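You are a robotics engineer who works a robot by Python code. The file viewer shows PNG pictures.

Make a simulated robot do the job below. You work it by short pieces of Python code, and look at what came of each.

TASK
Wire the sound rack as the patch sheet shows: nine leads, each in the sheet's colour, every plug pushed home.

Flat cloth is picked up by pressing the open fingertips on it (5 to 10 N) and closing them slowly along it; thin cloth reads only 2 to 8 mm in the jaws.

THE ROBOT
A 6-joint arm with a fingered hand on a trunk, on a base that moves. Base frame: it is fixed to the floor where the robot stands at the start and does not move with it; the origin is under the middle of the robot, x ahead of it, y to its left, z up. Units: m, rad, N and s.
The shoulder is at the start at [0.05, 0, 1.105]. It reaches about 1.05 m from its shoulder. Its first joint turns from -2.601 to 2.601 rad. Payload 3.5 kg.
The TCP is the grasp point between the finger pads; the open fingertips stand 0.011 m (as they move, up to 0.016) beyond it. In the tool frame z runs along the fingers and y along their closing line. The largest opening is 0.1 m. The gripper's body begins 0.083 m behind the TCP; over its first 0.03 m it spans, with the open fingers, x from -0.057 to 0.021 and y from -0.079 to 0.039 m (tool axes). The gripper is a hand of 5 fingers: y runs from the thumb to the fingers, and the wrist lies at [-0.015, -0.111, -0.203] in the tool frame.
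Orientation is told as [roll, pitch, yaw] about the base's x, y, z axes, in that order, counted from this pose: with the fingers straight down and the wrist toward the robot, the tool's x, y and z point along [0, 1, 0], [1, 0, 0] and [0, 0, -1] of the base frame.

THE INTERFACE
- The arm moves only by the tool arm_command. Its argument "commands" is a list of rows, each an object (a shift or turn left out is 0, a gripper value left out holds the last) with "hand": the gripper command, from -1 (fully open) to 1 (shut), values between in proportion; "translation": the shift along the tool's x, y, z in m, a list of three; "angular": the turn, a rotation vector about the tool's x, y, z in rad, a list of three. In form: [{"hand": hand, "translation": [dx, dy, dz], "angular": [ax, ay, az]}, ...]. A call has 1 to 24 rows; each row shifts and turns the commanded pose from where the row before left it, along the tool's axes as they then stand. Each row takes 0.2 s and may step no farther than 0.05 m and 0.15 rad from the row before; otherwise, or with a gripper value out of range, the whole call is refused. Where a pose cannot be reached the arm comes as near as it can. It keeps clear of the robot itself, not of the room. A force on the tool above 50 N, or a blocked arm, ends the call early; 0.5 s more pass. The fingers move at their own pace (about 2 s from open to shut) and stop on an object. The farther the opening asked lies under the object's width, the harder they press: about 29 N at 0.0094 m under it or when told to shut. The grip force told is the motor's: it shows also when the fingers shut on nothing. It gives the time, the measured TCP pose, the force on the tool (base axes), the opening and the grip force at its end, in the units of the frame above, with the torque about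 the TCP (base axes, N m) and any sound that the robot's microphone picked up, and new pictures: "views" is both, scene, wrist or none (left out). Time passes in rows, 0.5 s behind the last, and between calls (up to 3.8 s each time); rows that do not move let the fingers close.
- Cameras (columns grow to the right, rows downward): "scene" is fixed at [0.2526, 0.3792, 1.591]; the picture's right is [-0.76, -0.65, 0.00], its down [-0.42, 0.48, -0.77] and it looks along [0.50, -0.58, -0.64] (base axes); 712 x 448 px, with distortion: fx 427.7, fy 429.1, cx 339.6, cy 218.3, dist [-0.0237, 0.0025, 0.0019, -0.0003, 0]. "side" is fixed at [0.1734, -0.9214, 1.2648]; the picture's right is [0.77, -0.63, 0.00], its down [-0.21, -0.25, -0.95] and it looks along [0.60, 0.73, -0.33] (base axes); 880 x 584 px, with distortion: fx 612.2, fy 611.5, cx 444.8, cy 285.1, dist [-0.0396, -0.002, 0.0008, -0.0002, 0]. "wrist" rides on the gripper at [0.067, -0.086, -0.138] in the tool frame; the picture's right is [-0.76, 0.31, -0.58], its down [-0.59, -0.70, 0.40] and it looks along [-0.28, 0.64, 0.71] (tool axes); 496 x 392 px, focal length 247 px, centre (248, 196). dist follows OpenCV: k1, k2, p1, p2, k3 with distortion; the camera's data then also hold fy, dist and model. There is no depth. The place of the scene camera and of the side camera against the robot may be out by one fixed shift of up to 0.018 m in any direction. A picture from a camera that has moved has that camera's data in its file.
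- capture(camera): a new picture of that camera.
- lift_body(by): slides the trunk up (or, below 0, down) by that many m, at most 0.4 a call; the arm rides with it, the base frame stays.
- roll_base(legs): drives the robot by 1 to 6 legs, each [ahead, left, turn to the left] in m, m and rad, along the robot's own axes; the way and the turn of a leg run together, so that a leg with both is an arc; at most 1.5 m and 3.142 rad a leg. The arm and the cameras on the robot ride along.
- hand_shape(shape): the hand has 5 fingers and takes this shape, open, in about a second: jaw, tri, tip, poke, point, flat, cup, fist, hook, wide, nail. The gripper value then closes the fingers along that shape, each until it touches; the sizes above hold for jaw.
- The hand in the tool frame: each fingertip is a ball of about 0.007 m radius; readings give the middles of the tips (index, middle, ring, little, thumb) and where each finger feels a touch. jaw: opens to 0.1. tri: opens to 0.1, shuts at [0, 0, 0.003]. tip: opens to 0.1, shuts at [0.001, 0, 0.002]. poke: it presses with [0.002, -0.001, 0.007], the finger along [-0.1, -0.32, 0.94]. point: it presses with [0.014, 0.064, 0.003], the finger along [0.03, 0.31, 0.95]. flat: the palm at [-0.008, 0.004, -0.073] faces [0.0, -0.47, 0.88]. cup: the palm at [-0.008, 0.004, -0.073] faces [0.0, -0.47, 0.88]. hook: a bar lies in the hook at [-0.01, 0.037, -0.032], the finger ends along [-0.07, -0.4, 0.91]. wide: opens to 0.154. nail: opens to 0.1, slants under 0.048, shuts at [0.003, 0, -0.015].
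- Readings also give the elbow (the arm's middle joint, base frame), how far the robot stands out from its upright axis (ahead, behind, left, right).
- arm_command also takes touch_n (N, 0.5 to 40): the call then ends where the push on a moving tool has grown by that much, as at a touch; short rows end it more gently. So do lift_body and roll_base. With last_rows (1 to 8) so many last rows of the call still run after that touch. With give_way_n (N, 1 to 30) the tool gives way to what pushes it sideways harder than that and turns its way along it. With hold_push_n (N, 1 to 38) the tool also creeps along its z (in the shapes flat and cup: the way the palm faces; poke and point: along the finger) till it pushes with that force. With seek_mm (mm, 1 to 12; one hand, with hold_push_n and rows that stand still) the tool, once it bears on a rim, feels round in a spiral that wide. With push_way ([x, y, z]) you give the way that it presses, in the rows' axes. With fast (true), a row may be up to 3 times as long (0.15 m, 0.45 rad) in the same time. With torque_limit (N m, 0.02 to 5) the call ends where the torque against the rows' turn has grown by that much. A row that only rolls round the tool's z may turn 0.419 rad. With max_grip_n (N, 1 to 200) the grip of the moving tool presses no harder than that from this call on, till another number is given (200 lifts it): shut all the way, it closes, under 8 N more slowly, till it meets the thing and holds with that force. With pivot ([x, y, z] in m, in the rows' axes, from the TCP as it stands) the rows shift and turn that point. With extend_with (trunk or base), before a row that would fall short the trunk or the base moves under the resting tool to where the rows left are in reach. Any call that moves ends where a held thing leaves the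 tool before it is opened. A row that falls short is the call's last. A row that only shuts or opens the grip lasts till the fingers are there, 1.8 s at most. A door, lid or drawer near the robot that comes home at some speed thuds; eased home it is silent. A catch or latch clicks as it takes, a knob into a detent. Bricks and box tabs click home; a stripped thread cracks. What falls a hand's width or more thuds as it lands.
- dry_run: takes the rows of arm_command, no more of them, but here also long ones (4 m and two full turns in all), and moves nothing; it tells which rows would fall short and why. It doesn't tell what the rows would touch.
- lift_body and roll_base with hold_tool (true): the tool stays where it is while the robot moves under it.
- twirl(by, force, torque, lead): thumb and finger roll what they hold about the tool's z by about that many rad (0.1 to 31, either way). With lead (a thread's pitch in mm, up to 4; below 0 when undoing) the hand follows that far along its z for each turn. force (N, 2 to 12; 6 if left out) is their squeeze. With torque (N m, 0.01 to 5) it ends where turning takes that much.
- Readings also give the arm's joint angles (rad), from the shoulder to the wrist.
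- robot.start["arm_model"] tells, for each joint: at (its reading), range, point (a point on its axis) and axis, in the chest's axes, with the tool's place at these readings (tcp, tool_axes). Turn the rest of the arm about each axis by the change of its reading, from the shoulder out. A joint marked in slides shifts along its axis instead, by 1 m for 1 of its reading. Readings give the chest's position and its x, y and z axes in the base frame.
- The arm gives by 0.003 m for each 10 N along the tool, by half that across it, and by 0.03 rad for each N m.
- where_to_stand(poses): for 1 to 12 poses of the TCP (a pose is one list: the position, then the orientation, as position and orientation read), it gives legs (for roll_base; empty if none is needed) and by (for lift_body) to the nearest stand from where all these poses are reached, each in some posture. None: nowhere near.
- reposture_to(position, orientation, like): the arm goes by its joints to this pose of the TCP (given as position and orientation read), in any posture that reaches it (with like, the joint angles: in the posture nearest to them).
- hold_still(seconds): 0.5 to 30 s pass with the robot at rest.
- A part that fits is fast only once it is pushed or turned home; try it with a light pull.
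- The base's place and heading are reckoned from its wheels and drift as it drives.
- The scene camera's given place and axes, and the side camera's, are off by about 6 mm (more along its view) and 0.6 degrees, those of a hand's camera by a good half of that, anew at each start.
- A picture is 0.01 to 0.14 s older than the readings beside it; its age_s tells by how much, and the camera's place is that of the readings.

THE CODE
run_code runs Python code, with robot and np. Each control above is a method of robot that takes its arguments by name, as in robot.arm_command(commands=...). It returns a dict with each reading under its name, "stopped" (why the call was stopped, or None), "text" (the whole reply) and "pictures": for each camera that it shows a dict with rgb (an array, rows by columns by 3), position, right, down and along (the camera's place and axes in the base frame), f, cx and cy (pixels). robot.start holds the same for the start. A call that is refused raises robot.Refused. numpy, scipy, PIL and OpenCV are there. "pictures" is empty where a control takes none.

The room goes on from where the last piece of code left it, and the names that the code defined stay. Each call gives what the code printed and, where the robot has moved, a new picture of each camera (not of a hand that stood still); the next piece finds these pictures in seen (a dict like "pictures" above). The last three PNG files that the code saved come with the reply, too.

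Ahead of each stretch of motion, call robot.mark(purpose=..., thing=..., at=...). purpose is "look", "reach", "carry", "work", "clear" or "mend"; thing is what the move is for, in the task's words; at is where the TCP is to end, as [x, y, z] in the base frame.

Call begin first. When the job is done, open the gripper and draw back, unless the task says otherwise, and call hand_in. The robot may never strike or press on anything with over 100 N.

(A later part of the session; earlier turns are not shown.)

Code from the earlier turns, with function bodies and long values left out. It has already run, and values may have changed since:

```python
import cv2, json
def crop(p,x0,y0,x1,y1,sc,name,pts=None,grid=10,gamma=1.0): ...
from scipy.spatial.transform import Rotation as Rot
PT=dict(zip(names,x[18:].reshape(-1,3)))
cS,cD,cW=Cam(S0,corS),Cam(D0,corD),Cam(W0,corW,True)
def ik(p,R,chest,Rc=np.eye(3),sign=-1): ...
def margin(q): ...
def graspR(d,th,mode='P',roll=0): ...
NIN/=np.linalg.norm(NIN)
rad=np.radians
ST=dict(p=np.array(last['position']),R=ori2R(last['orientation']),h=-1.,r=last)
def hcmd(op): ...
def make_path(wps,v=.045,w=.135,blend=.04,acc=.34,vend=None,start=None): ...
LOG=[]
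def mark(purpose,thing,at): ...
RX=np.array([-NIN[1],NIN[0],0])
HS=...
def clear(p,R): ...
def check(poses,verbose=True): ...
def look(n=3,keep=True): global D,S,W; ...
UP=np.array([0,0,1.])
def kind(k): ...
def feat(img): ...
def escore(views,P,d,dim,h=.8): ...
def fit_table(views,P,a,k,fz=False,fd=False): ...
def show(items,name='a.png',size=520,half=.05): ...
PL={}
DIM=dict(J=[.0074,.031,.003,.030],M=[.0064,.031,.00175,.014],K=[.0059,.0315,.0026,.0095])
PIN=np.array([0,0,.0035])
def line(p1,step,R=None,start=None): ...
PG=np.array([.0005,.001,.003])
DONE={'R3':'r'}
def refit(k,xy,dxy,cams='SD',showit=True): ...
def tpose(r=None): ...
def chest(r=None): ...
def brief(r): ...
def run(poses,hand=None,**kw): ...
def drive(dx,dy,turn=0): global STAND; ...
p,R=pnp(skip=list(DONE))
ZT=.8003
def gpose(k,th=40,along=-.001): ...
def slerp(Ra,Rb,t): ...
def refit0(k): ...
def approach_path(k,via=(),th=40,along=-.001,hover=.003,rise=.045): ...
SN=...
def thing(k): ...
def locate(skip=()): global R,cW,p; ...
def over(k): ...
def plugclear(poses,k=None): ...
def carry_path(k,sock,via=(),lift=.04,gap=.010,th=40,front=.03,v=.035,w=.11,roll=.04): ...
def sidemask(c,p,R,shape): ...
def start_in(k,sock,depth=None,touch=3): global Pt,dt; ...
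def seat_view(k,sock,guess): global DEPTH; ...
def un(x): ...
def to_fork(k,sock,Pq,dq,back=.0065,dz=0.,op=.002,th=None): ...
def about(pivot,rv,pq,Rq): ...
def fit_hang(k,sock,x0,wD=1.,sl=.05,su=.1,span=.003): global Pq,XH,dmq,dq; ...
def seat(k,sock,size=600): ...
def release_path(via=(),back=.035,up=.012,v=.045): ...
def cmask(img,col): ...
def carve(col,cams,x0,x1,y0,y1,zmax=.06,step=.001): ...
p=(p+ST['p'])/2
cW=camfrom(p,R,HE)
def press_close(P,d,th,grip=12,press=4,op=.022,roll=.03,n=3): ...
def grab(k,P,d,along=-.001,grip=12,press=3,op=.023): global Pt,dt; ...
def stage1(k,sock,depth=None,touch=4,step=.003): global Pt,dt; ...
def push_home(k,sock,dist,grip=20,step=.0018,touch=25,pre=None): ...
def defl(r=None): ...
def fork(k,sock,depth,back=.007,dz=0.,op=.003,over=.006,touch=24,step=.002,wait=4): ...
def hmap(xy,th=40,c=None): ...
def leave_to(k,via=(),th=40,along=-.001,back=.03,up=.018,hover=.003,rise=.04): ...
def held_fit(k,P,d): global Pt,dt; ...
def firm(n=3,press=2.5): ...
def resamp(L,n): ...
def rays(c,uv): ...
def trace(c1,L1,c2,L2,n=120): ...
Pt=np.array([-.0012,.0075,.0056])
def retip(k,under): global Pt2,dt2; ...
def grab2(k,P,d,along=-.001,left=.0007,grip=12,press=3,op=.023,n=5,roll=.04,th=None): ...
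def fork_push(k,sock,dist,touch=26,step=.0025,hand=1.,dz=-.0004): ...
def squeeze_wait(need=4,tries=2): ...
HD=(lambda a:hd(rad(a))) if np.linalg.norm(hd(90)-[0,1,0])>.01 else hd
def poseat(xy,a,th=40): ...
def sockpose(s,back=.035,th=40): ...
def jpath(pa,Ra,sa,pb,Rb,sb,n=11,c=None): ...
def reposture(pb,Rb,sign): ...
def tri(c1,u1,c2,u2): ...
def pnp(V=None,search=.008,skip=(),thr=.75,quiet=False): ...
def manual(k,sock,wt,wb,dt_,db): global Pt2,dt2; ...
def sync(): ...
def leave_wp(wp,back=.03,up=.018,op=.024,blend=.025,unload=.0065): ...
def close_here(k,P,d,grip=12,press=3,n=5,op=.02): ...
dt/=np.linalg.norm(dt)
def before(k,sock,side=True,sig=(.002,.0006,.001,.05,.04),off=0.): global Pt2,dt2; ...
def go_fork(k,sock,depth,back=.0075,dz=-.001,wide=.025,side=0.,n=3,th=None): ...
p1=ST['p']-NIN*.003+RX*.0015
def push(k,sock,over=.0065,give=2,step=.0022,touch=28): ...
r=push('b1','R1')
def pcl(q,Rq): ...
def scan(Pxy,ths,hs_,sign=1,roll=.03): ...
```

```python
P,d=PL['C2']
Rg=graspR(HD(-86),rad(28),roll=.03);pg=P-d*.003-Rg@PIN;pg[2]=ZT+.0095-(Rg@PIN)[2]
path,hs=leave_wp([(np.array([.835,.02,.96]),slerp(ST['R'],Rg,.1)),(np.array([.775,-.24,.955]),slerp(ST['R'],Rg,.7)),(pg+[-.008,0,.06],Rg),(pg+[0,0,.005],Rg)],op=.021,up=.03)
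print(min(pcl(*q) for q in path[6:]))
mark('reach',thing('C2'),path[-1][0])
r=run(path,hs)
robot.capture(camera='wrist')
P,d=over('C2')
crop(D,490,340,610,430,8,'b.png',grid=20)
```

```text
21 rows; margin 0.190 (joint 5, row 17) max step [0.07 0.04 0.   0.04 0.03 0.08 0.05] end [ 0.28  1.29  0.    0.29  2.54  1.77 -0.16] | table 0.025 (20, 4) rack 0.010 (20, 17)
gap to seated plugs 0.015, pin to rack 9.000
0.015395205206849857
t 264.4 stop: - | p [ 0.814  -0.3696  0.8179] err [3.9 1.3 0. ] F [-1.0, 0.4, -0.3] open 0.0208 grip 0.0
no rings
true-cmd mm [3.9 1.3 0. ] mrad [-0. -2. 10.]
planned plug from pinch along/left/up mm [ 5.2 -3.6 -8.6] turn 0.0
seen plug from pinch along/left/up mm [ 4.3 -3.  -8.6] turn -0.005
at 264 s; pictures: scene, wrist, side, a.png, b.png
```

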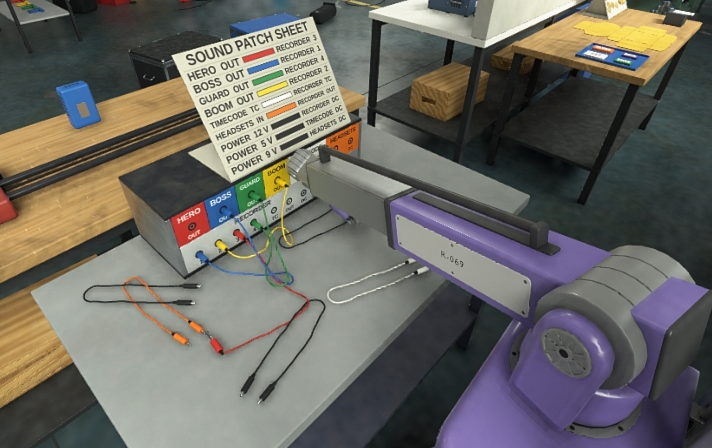

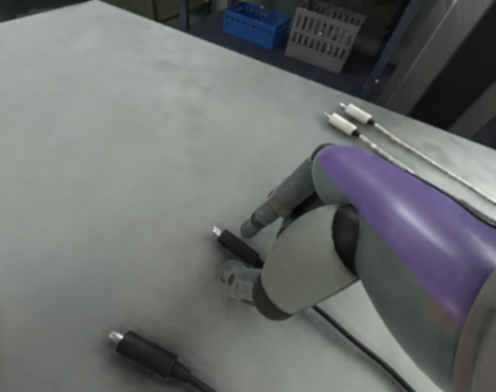

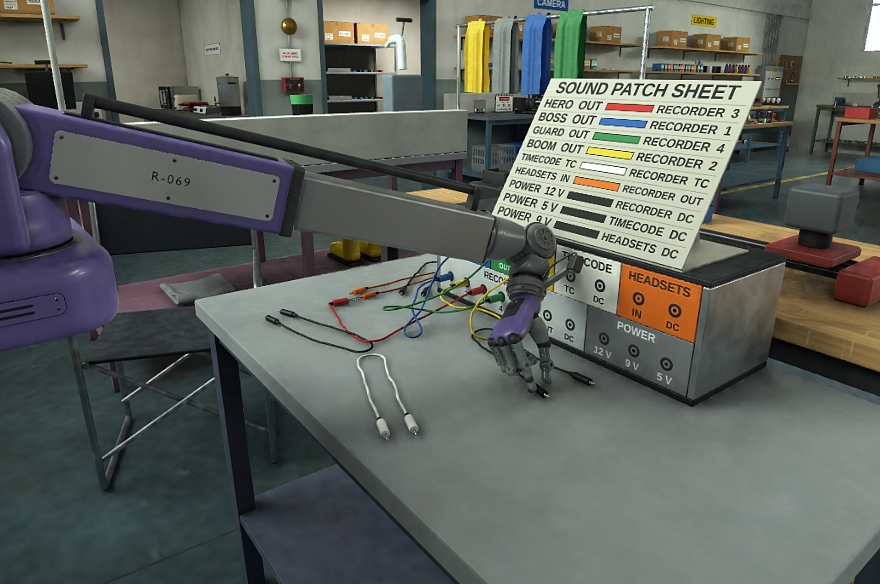

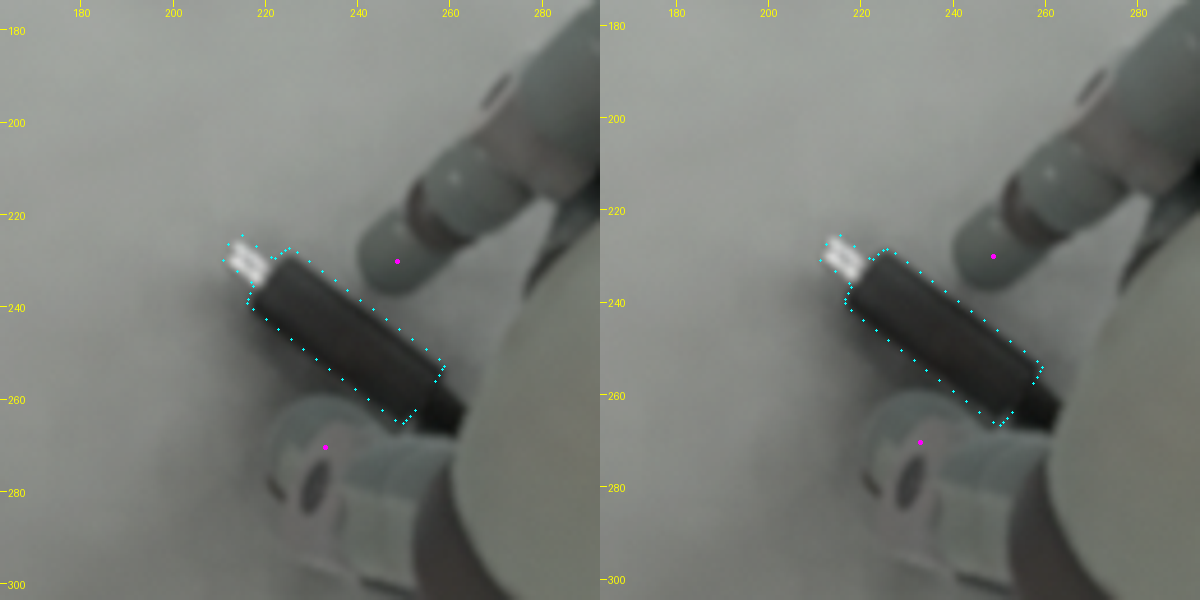

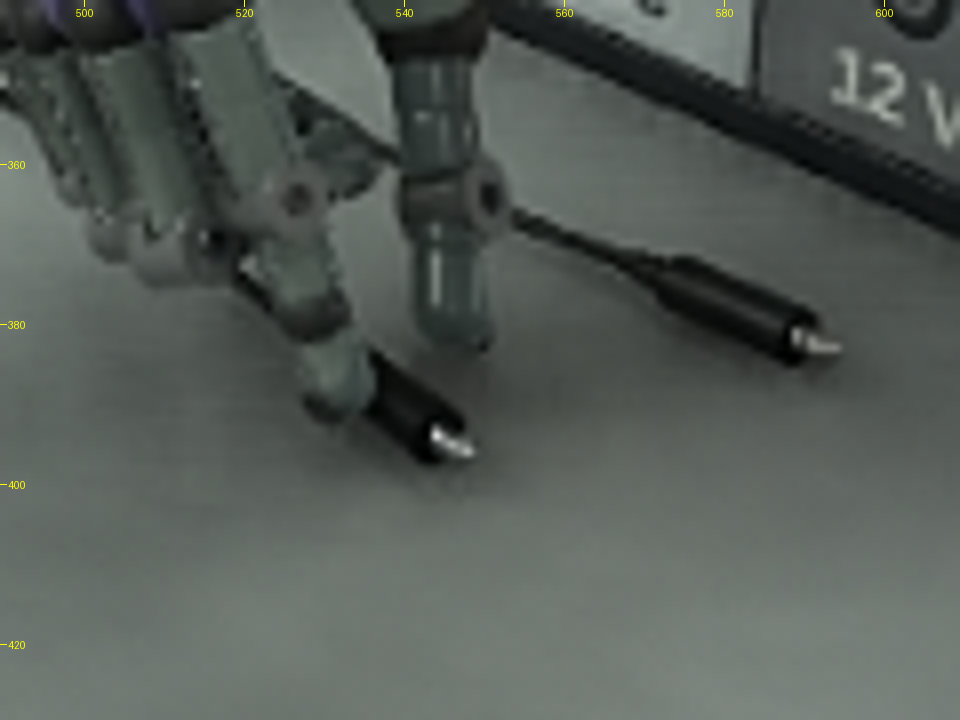

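```python
def sync():
    F=np.linalg.norm(ST['r']['contact_force']);ST['p']=p-(2*defl() if F>4 else 0)
    if F<=4 or Rot.from_matrix(R@ST['R'].T).magnitude()>.018: ST['R']=R.copy()
def grab2(k,P,d,along=-.001,left=.0007,grip=12,press=3,op=.022,n=5,roll=.04,th=None,keep=False):
    sync();th=np.arcsin(np.clip(R[:,2]@d,-1,1)) if th is None else th
    Rg=R.copy() if keep else graspR(d,th,roll=roll); tgt=P+d*along+np.cross(UP,d)*left-Rg@PIN; tgt[2]=ZT+.0100-(Rg@PIN)[2]
    p0=ST['p'].copy();e=tgt-p0;e[2]=min(0,e[2]+.003);ez=UP*e[2];eh=e-ez
    path=[(p0+ez*.5+eh*.6,slerp(R,Rg,.5)),(p0+e,Rg)]+[(p0+e,Rg)]*(2+n)
    mark('reach',thing(k),tgt)
    r=run(path,[hcmd(op)]*4+[1]*n,hold_push_n=press,push_way=[float(v) for v in Rg.T@[0,0,-1.]],max_grip_n=grip);ST['h']=1.
    print('tips',r['fingertips'][0],r['fingertips'][4])
    held_fit(k,P,d);t=np.array(r['fingertips']);print('tips along from centre',[round(float((t[i]-Pt)@dt),4) for i in(0,4)])
grab2('C2',P,d,along=-.003,left=0.,keep=True,op=.021)
crop(D,490,340,610,430,8,'b.png',grid=20)
```

```text
t 268.2 stop: - | p [ 0.8097 -0.3703  0.8114] err [-1.1 -0.1 -5. ] F [0.2, 1.3, 3.5] open 0.007 grip 12.0
    mean force: [-0.09, 0.08, 1.41]
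    touch: [[0.0018, 0.0092, 0.0039], -, -, -, [-0.0017, -0.003, 0.003]]
tips [0.0011, 0.013, 0.0022] [0.0009, -0.0076, 0.0021]
no rings
true-cmd mm [-1.1 -0.1 -5. ] mrad [0. 0. 0.]
in hand [0.0025 0.0038 0.0071] [0.8768 0.1341 0.4617] under the tips by 3.7 mm
tips along from centre [-0.0022, -0.0052]
at 268 s; pictures: scene, wrist, side, a.png, b.png
```

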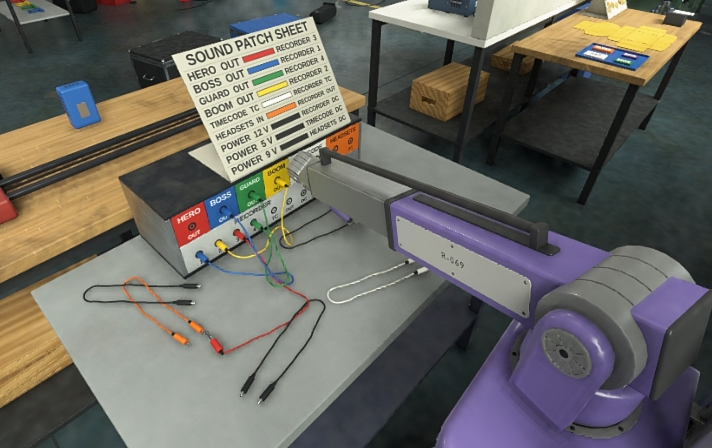

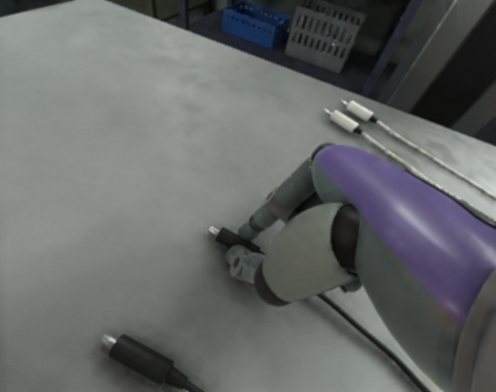

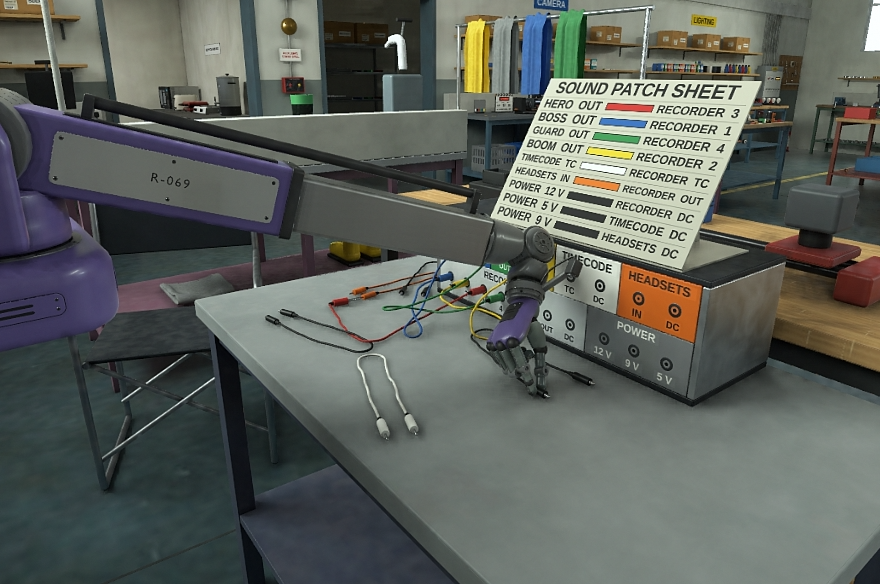

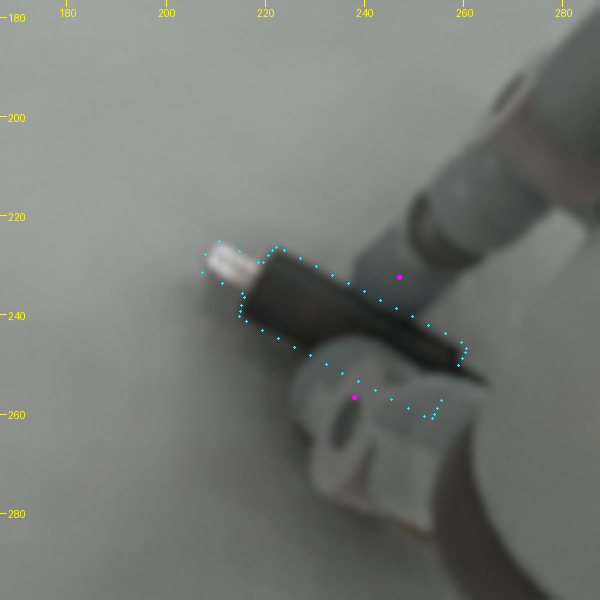

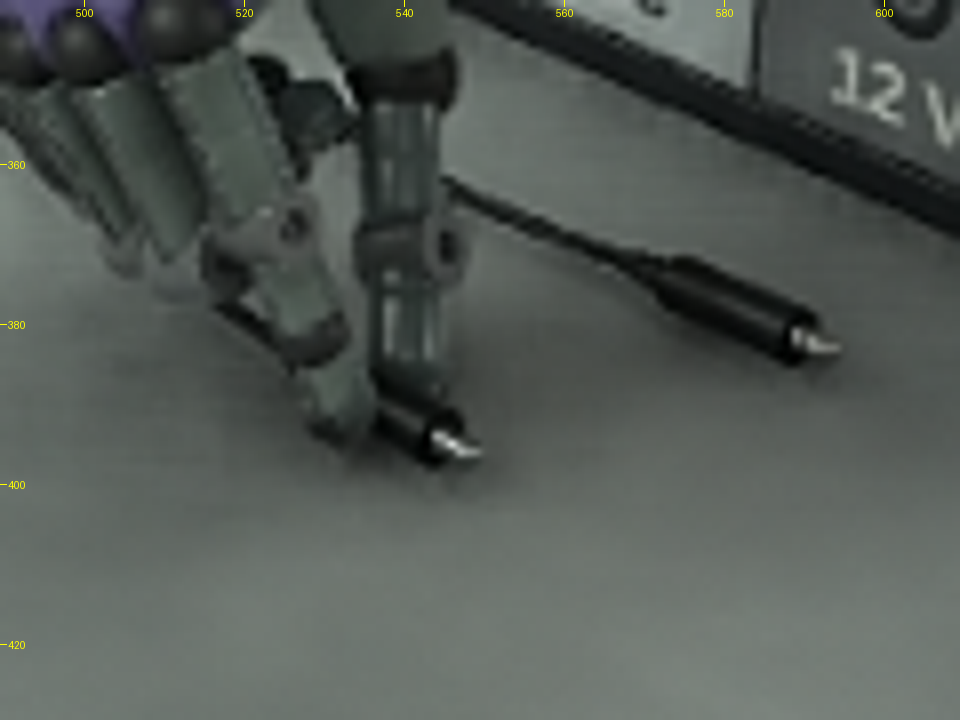

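```python
path=carry_path('C2','RDC',via=[((.835,-.335,.856),.7)],lift=.022,gap=.009,th=28,front=.03,v=.035,w=.135)
print(min(pcl(*q) for q in path))
mark('carry',thing('C2')+' to '+SN['RDC'],path[-1][0])
r=run(path)
print(r['fingertips'][0],r['fingertips'][4])
robot.capture(camera='wrist')
before('C2','RDC',off=.001)
```

```text
18 rows; margin 0.229 (joint 5, row 1) max step [0.01 0.01 0.   0.02 0.05 0.09 0.12] end [ 0.25  1.31  0.    0.17  2.51  0.77 -1.4 ] | table 0.025 (0, 4) rack 0.012 (0, 17)
gap to seated plugs 0.014, pin to rack 0.009
0.015038114583897163
t 272.0 stop: stopped in row 17: the held thing left the tool; the commanded pose is now  | p [ 0.8922 -0.3028  0.8603] err [-32.   -2.3   3.1] F [-0.6, 0.6, -0.5] open 0.0006 grip 12.0
[0.0019, 0.0071, 0.0021] [0.0022, -0.0051, 0.0029]
pnp 8 rings; shift [-0.4 -0.6 -0.3  0.7 -0.1  0.2] rms px 0.07 bad []
true-cmd mm [-0.4 -0.6 -0.3] mrad [1. 0. 0.]
held: along/side/up mm [ 3.   0.5 -1.3] yaw/pitch [-0.032 -0.053]
tip: gap 38.5 left -3.6 up 0.0 mm; axis left -0.011 up -0.056
plug [0.0045 0.0029 0.0096] [0.8539 0.1027 0.5101] under the tips by 4.9 mm
at 274 s; pictures: scene, wrist, side, a.png
```

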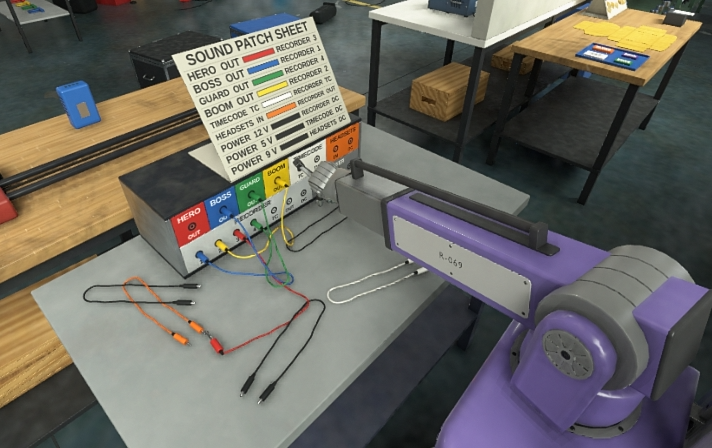

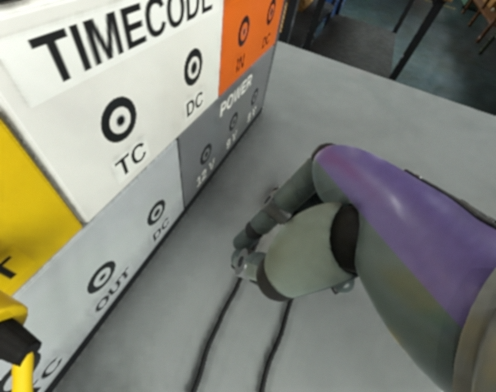

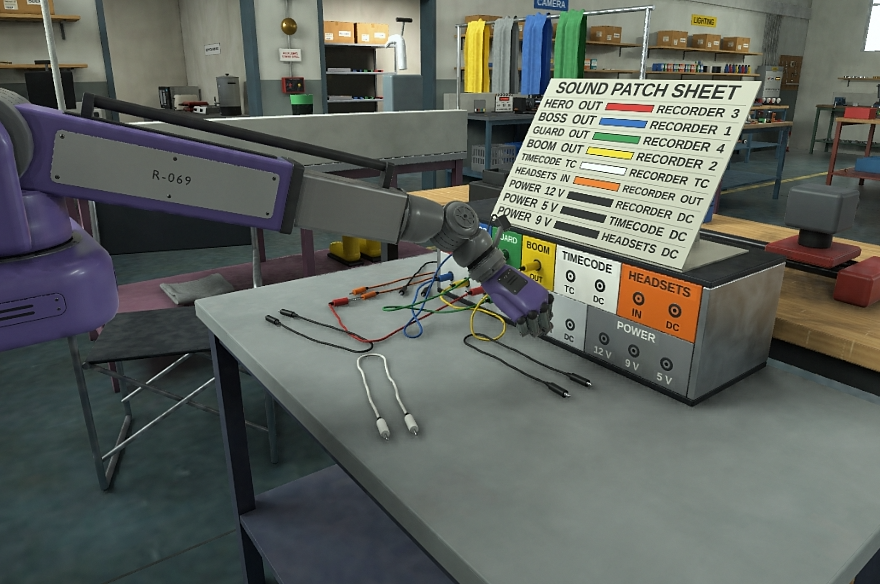

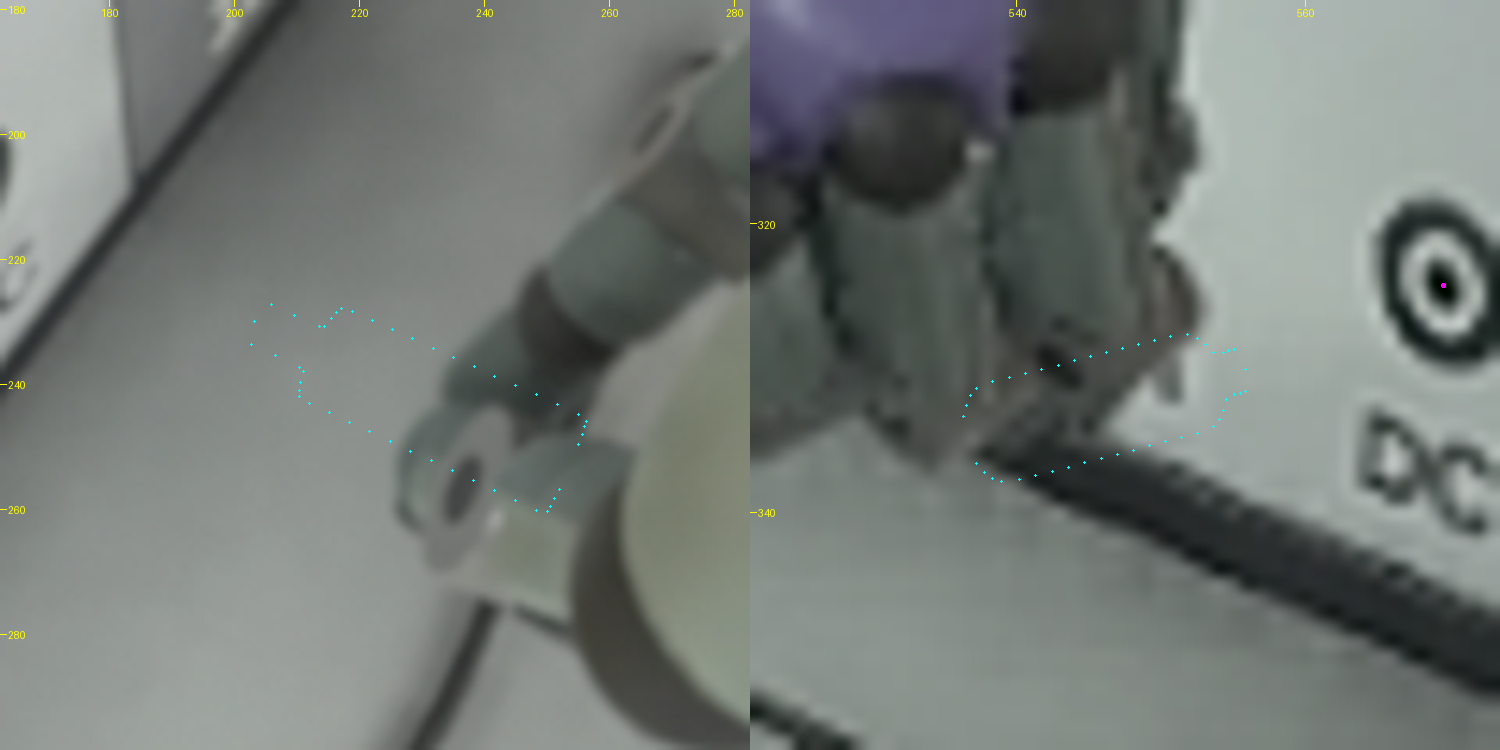

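```python
mark('mend',thing('C2')+': nail pinch',ST['p'])
r=robot.hand_shape(shape='nail');ST['r']=r;LOG.append(r);brief(r);print(r['fingertips'])
sync()
z=ZT+.006;A_=cD.onz((557,390),z)
it=refit('C2',A_[:2],(cD.onz((569,396),z)-A_)[:2],'D')
pa=np.array([.835,-.35,.87]);Ra=graspR(HD(-45),rad(33),roll=0)
path=make_path([(pa,Ra)],v=.03,w=.135);check(path)
r=run(path,hcmd(.022));print(r['fingertips'])
robot.capture(camera='wrist');locate()
it+=refit('C2',PL['C2'][0][:2],PL['C2'][1][:2],'DW')+refit('C1',PL['C1'][0][:2],PL['C1'][1][:2],'DW')
show(it,size=350)
tp=np.array(r['fingertips'])@R.T+p
u=cD.proj(tp[0]);crop(D,u[0]-50,u[1]-60,u[0]+50,u[1]+30,10,'b.png',pts=[cD.proj(q) for q in tp],grid=20,gamma=.8)
crop(W,170,170,330,330,6,'c.png',pts=[cW.proj(q) for q in tp],grid=20,gamma=.8)
```

```text
t 274.6 stop: - | p [ 0.8925 -0.3027  0.8601] err [ 0.3  0.1 -0.2] F [0.2, 0.8, 0.1] open 0.0986 grip 0.0
[[-0.0001, 0.0537, 0.0002], [-0.0087, -0.0135, -0.0337], [-0.0234, -0.0169, -0.0447], [-0.0324, -0.0168, -0.0529], [-0.0011, -0.0553, 0.004]]
C2 [ 0.8331 -0.3935  0.8062] [-0.0969 -0.9953  0.    ]
9 rows; margin 0.404 (joint 4, row 0) max step [0.01 0.   0.   0.01 0.05 0.08 0.13] end [ 0.21  1.31  0.    0.18  2.28  1.36 -0.59] | table 0.068 (0, 4) rack 0.063 (7, 16)
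t 276.9 stop: - | p [ 0.8366 -0.35    0.87  ] err [ 1.6 -0.   0. ] F [-0.1, 0.2, -0.8] open 0.0225 grip 0.1
[[0.0029, 0.0186, -0.0139], [-0.0093, -0.0117, -0.0316], [-0.0241, -0.0161, -0.0413], [-0.0327, -0.0159, -0.0507], [0.0022, -0.0186, -0.0151]]
pnp 3 rings; shift [-0.   0.1 -0.4  0.1 -0.3  0.1] rms px 0.04 bad []
true-cmd mm [ 1.6  0.  -0.4] mrad [-1. -4. -4.]
C2 [ 0.8327 -0.3938  0.8062] [-0.11   -0.9939  0.    ]
C1 [ 0.885  -0.3948  0.8062] [ 0.0177 -0.9998  0.    ]
at 277 s; pictures: scene, wrist, side, a.png, b.png, c.png
```

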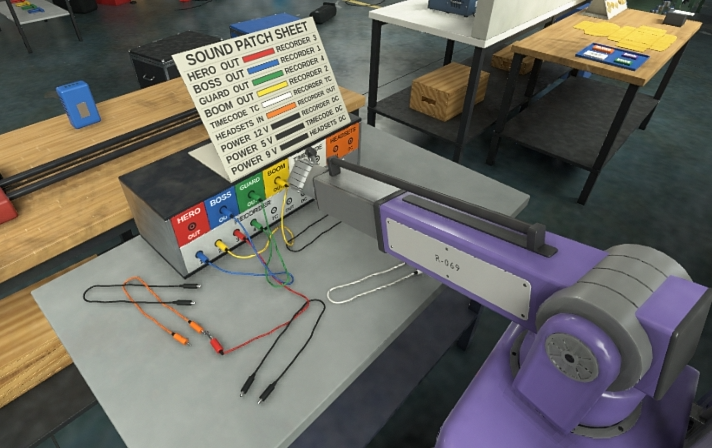

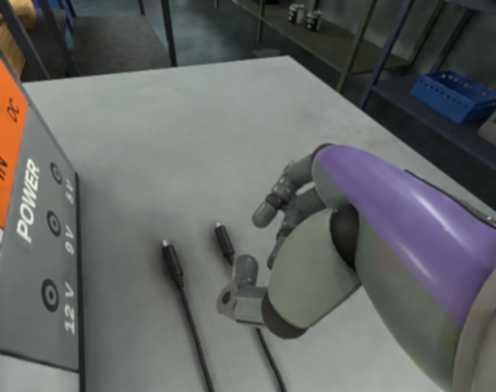

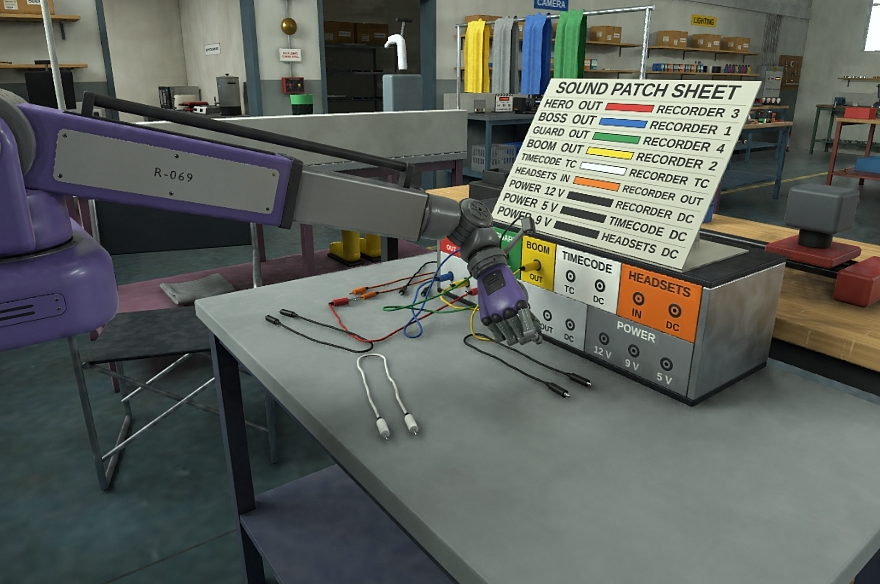

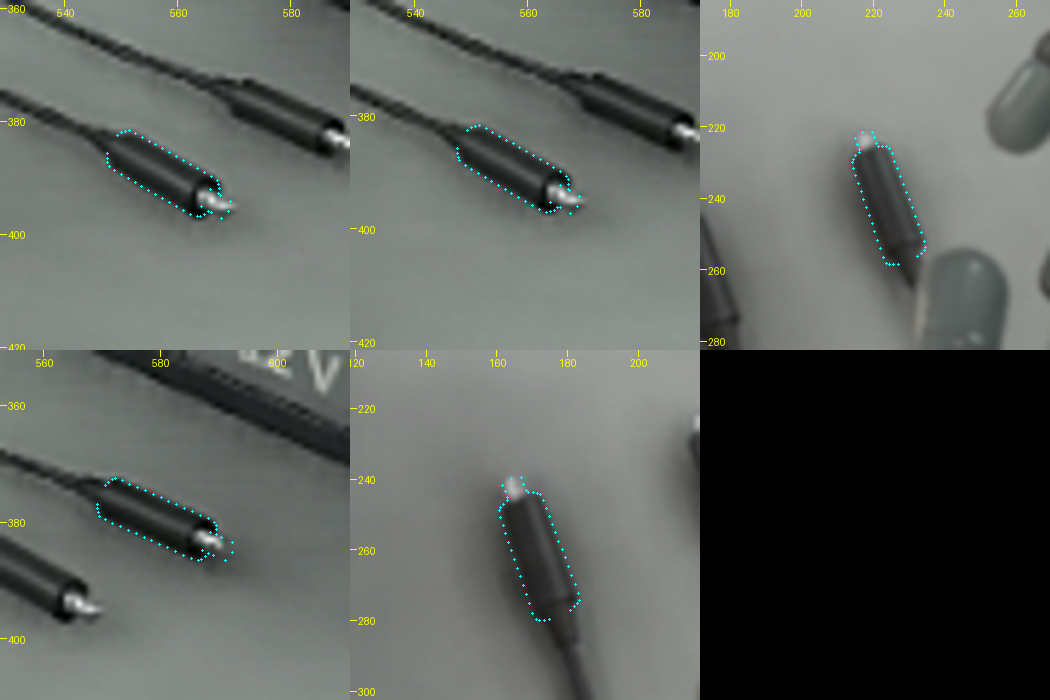

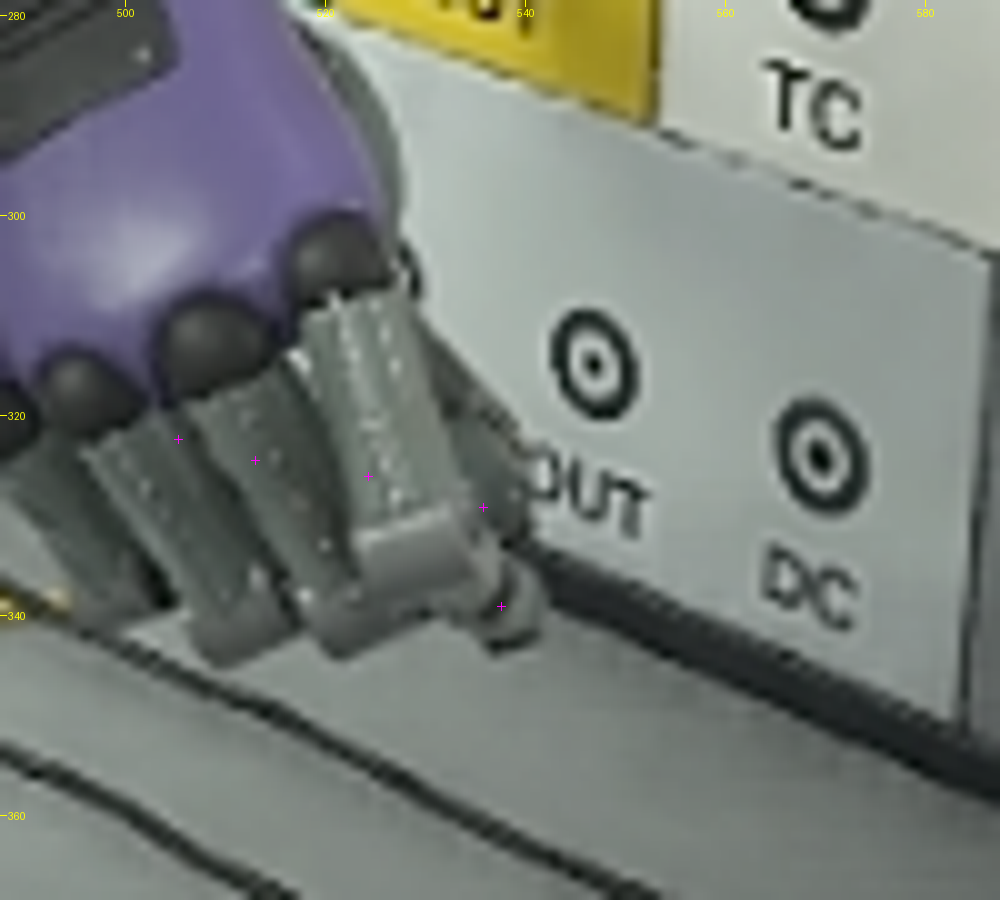

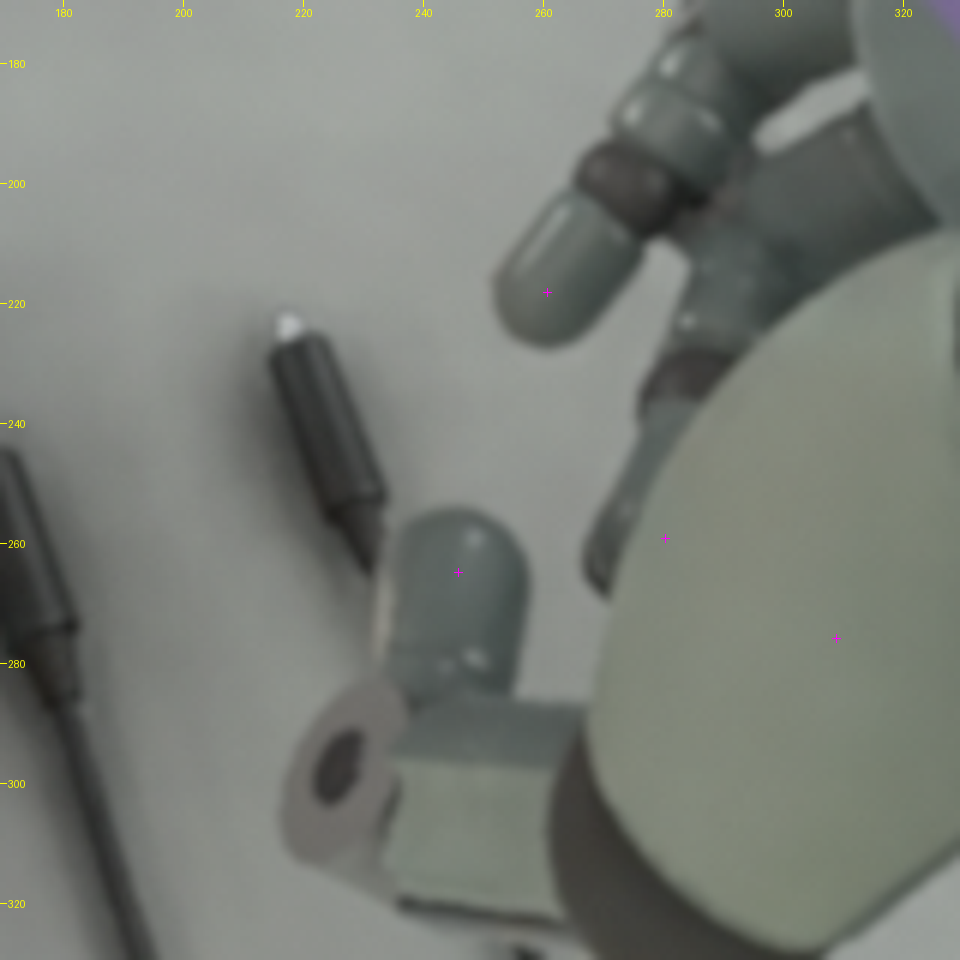

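```python
HS_TIP=HS.copy();PIN_TIP=PIN.copy();PG_TIP=PG.copy()
HS_NAIL=HS.copy();HS_NAIL[0]=[.003,.019,-.014,.008];HS_NAIL[1]=[.002,-.019,-.015,.008];HS_NAIL[2]=[.003,.04,-.04,.01];HS_NAIL[4]=[.002,-.04,-.027,.011];HS_NAIL[5]=[.004,-.05,-.06,.014];HS_NAIL[16,3]=.022
HS=HS_NAIL;PIN=np.array([.0026,0,-.0145]);PG=np.array([.0026,.0005,-.0145])
scan(PL['C2'][0],(25,28,31,34),(-85,-80,-75,-70,-65,-60),roll=0)
scan(PL['C1'][0],(25,28,31,34),(-60,-55,-50,-45,-40,-35),roll=0)
for th in(25,28,31,34):
    q,Rq=sockpose('RDC',.021,th);print(th,clear(q+UP*.003,Rq)[1].round(3)[[0,1,4,5,16]],pcl(q,Rq).round(3),'table at grasp',clear(*poseat((.7,0),0,th))[0].round(3)[:12])
```

```text
                   -85               -80               -75               -70               -65               -60
 25     0.03/3  -18  26   0.09/3   -8  19   0.15/3    2  13   0.20/3   14  11   0.27/3   21  12   0.33/3   25  16
 28     0.04/3  -17  16   0.10/3   -6   9   0.16/3    5   4   0.22/3   17   3   0.28/3   25   6   0.35/3   29  13
 31     0.05/3  -16   7   0.11/3   -5  -0   0.17/3    7  -4   0.24/3   20  -3   0.30/3   28   2   0.37/3   33  11
 34     0.05/3  -15  -3   0.12/3   -3 -10   0.18/3   10 -12   0.25/3   23  -9   0.31/3   32  -1   0.38/3   37  10
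                   -60               -55               -50               -45               -40               -35
 25     0.08/3  -22  -2   0.15/3  -22  -4   0.21/3  -19  -2   0.27/3  -13   3   0.33/3   -7  11   0.38/3   -1  21
 28     0.11/3  -22 -10   0.17/3  -19 -11   0.23/3  -13  -7   0.29/3   -8   1   0.35/3   -1  11   0.41/3    5  22
 31     0.12/3  -19 -19   0.19/3  -14 -18   0.26/3   -8 -11   0.32/3   -2  -0   0.38/3    5  12   0.44/3   12  25
 34     0.14/3  -15 -28   0.21/3   -9 -22   0.28/3   -3 -12   0.34/3    4   0   0.40/3   11  14   0.47/3   18  28
25 [ 0.012  0.014  0.016  0.025 -0.004] 0.012 table at grasp [0.    0.002 0.021 0.057 0.011 0.039 0.057 0.011 0.009 0.011 0.012 0.008]
28 [0.012 0.014 0.016 0.027 0.003] 0.015 table at grasp [0.    0.002 0.021 0.056 0.011 0.038 0.055 0.01  0.008 0.008 0.009 0.006]
31 [0.012 0.014 0.017 0.029 0.01 ] 0.019 table at grasp [0.001 0.002 0.02  0.054 0.01  0.037 0.053 0.009 0.006 0.006 0.006 0.004]
34 [0.012 0.014 0.017 0.031 0.017] 0.023 table at grasp [0.001 0.002 0.019 0.053 0.01  0.036 0.051 0.008 0.004 0.003 0.003 0.002]
at 277 s; pictures: none, as the robot has not moved
```

```python
def handmask(c,p,R,shape):
    m=np.ones(shape[:2],np.float32);t=np.array(ST['r']['fingertips'])[4]
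    if ST['r']['shape']=='nail': L=((t,.007),(t+[0,-.008,-.005],.007),(t+[0,-.018,-.012],.009),((.004,-.045,-.05),.012),((.004,-.04,-.06),.015),((.004,-.04,-.085),.02))
    else: L=((t,.009),(t+[0,-.008,-.02],.011),((.004,-.035,-.04),.011),((.004,-.04,-.06),.015),((.004,-.04,-.085),.02))
    for q,r_ in L:
        Q=p+R@np.array(q);u=c.proj(Q);cv2.circle(m,(int(round(u[0])),int(round(u[1]))),int(r_*c.fx/np.linalg.norm(Q-c.t)),0,-1)
    return m
sync();P,d=PL['C2']
Rg=graspR(HD(-63),rad(30),roll=0);pg=P-d*.003-Rg@PIN;pg[2]=ZT+.009-(Rg@PIN)[2]
path=make_path([(pg+[0,0,.03],Rg),(pg+[0,0,.004],Rg)],v=.03,blend=.012);check(path);print(min(pcl(*q) for q in path))
mark('reach',thing('C2'),pg)
r=run(path,hcmd(.026));print(r['fingertips'])
robot.capture(camera='wrist');P,d=over('C2')
crop(D,500,340,620,430,8,'b.png',grid=20,gamma=.8)
```

```text
6 rows; margin 0.329 (joint 3, row 5) max step [0.02 0.02 0.   0.03 0.03 0.06 0.05] end [ 0.27  1.25  0.    0.27  2.36  1.52 -0.41] | table 0.010 (5, 8) rack 0.029 (4, 16)
0.0061440407629711116
t 278.6 stop: - | p [ 0.8334 -0.3959  0.7978] err [-1.9 -0.6 -1.6] F [0.3, -0.2, -0.2] open 0.0265 grip 0.2
[[0.0032, 0.021, -0.0141], [-0.0093, -0.0117, -0.0316], [-0.0241, -0.0161, -0.0413], [-0.0327, -0.0159, -0.0507], [0.0026, -0.021, -0.0146]]
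no rings
true-cmd mm [-1.9 -0.6 -1.6] mrad [0. 7. 5.]
planned plug from pinch along/left/up mm [ 2.1  1.7 -5.5] turn 0.0
seen plug from pinch along/left/up mm [ 2.3  2.6 -5.5] turn -0.004
at 279 s; pictures: scene, wrist, side, a.png, b.png
```

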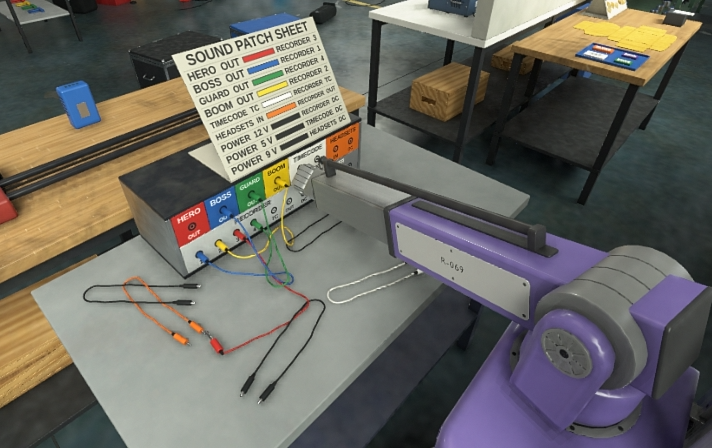

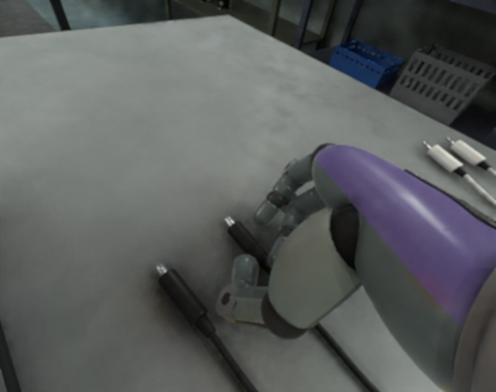

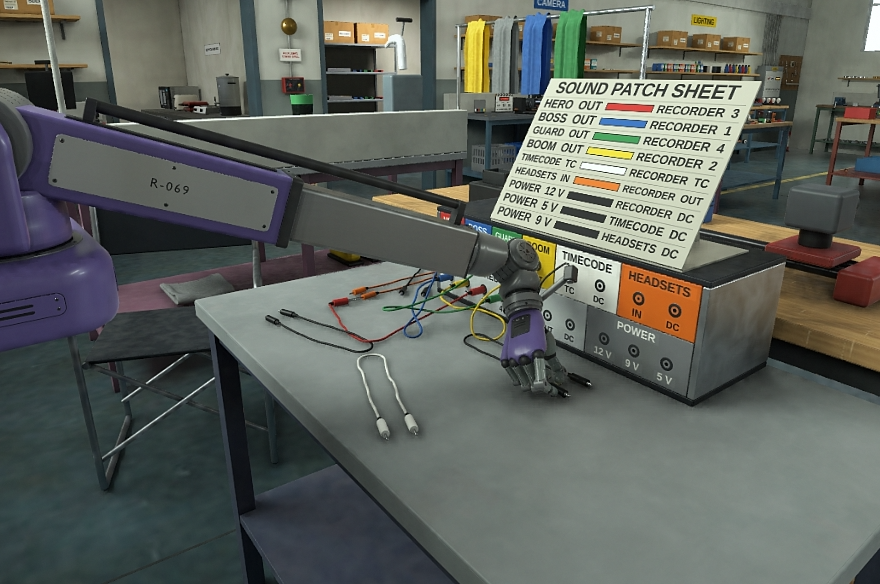

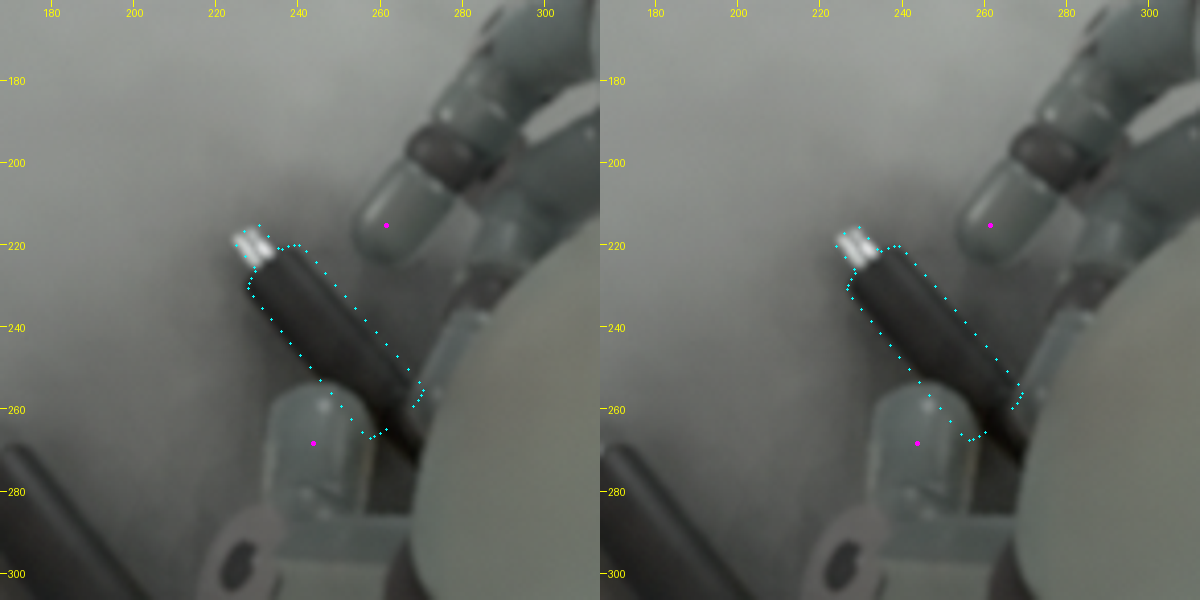

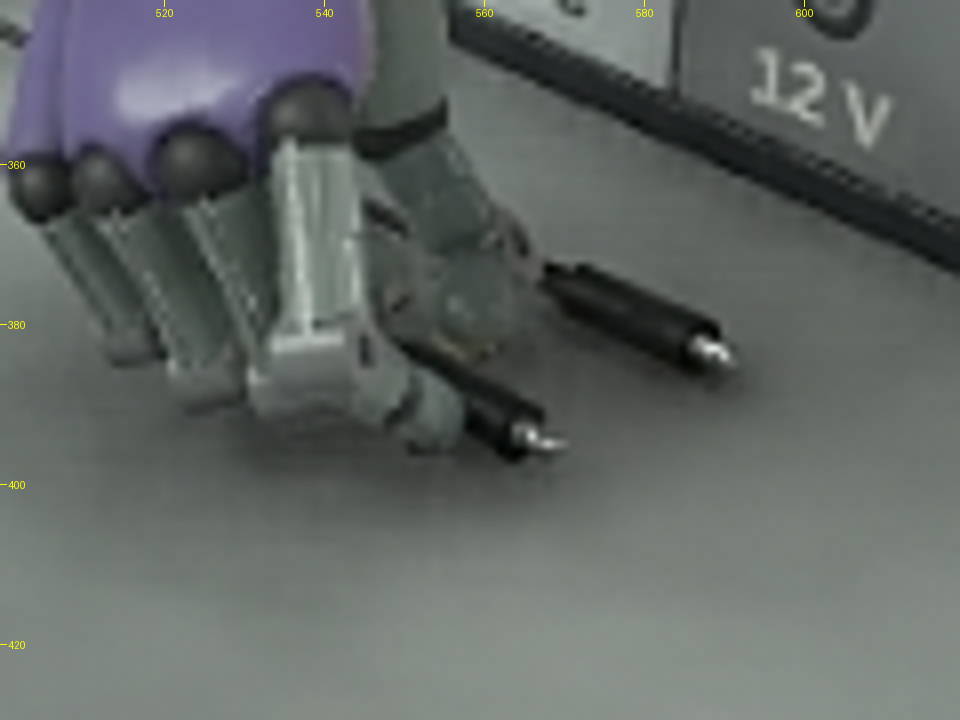

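```python
def held_fit(k,P,d,off=.0005):
    global Pt,dt
    r=ST['r'];robot.capture(camera='wrist');locate(); ST['p']=(p+tpose()[0])/2-[0,0,.0003]; ST['R']=R.copy()
    t=np.array(r['fingertips']);mid=(t[0]+t[4])/2;dh=R[:,0]*[1,1,0];dh/=np.linalg.norm(dh);vs=[(cW,feat(W['f32']),1,handmask(cW,p,R,W['rgb'].shape))]
    best=None
    for f in(0,.5,1):
      for al in(-.003,0,.003):
        d0=d*(1-f)+dh*f;d0/=np.linalg.norm(d0);Q=p+R@(mid+[0,off,0]);Pn=Q+d0*((P-Q)@d+al)
        o=fit_table(vs,Pn,np.arctan2(d0[1],d0[0]),k);s=escore(vs,*o,.8)
        if best is None or s>best[0]: best=(s,o)
    Pn,dn,dm=best[1]
    Pt,dt=R.T@(Pn-p),R.T@dn; eu=R.T@UP
    print('in hand',Pt,dt,'under the tips by %.1f mm'%((mid-Pt)@eu*1e3))
    show([(cW,W['rgb'],Pn,dn,dm,t[[0,4]]@R.T+p),(cD,D['rgb'],Pn,dn,dm,t[[0,4]]@R.T+p)],size=600,half=.04)
grab2('C2',P,d,along=-.003,left=0.,keep=True,op=.026,grip=8)
print(ST['r']['fingertips'])
```

```text
t 282.0 stop: - | p [ 0.8366 -0.3954  0.7946] err [ 0.5  0.1 -3.2] F [0.9, 0.7, 2.9] open 0.0069 grip 7.7
    mean force: [0.39, 0.42, 1.56]
    touch: [[0.0038, 0.0054, -0.0136], -, -, -, [0.0007, -0.0072, -0.0154]]
tips [0.0043, 0.01, -0.016] [0.0028, -0.012, -0.0157]
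no rings
true-cmd mm [ 0.5  0.1 -3.2] mrad [0. 0. 0.]
in hand [ 0.0056  0.0014 -0.0102] [0.8268 0.3006 0.4755] under the tips by 3.9 mm
tips along from centre [-0.0012, -0.0089]
[[0.0043, 0.01, -0.016], [-0.0082, -0.0154, -0.0477], [-0.0225, -0.0195, -0.0557], [-0.0321, -0.018, -0.0632], [0.0028, -0.012, -0.0157]]
at 282 s; pictures: scene, wrist, side, a.png
```

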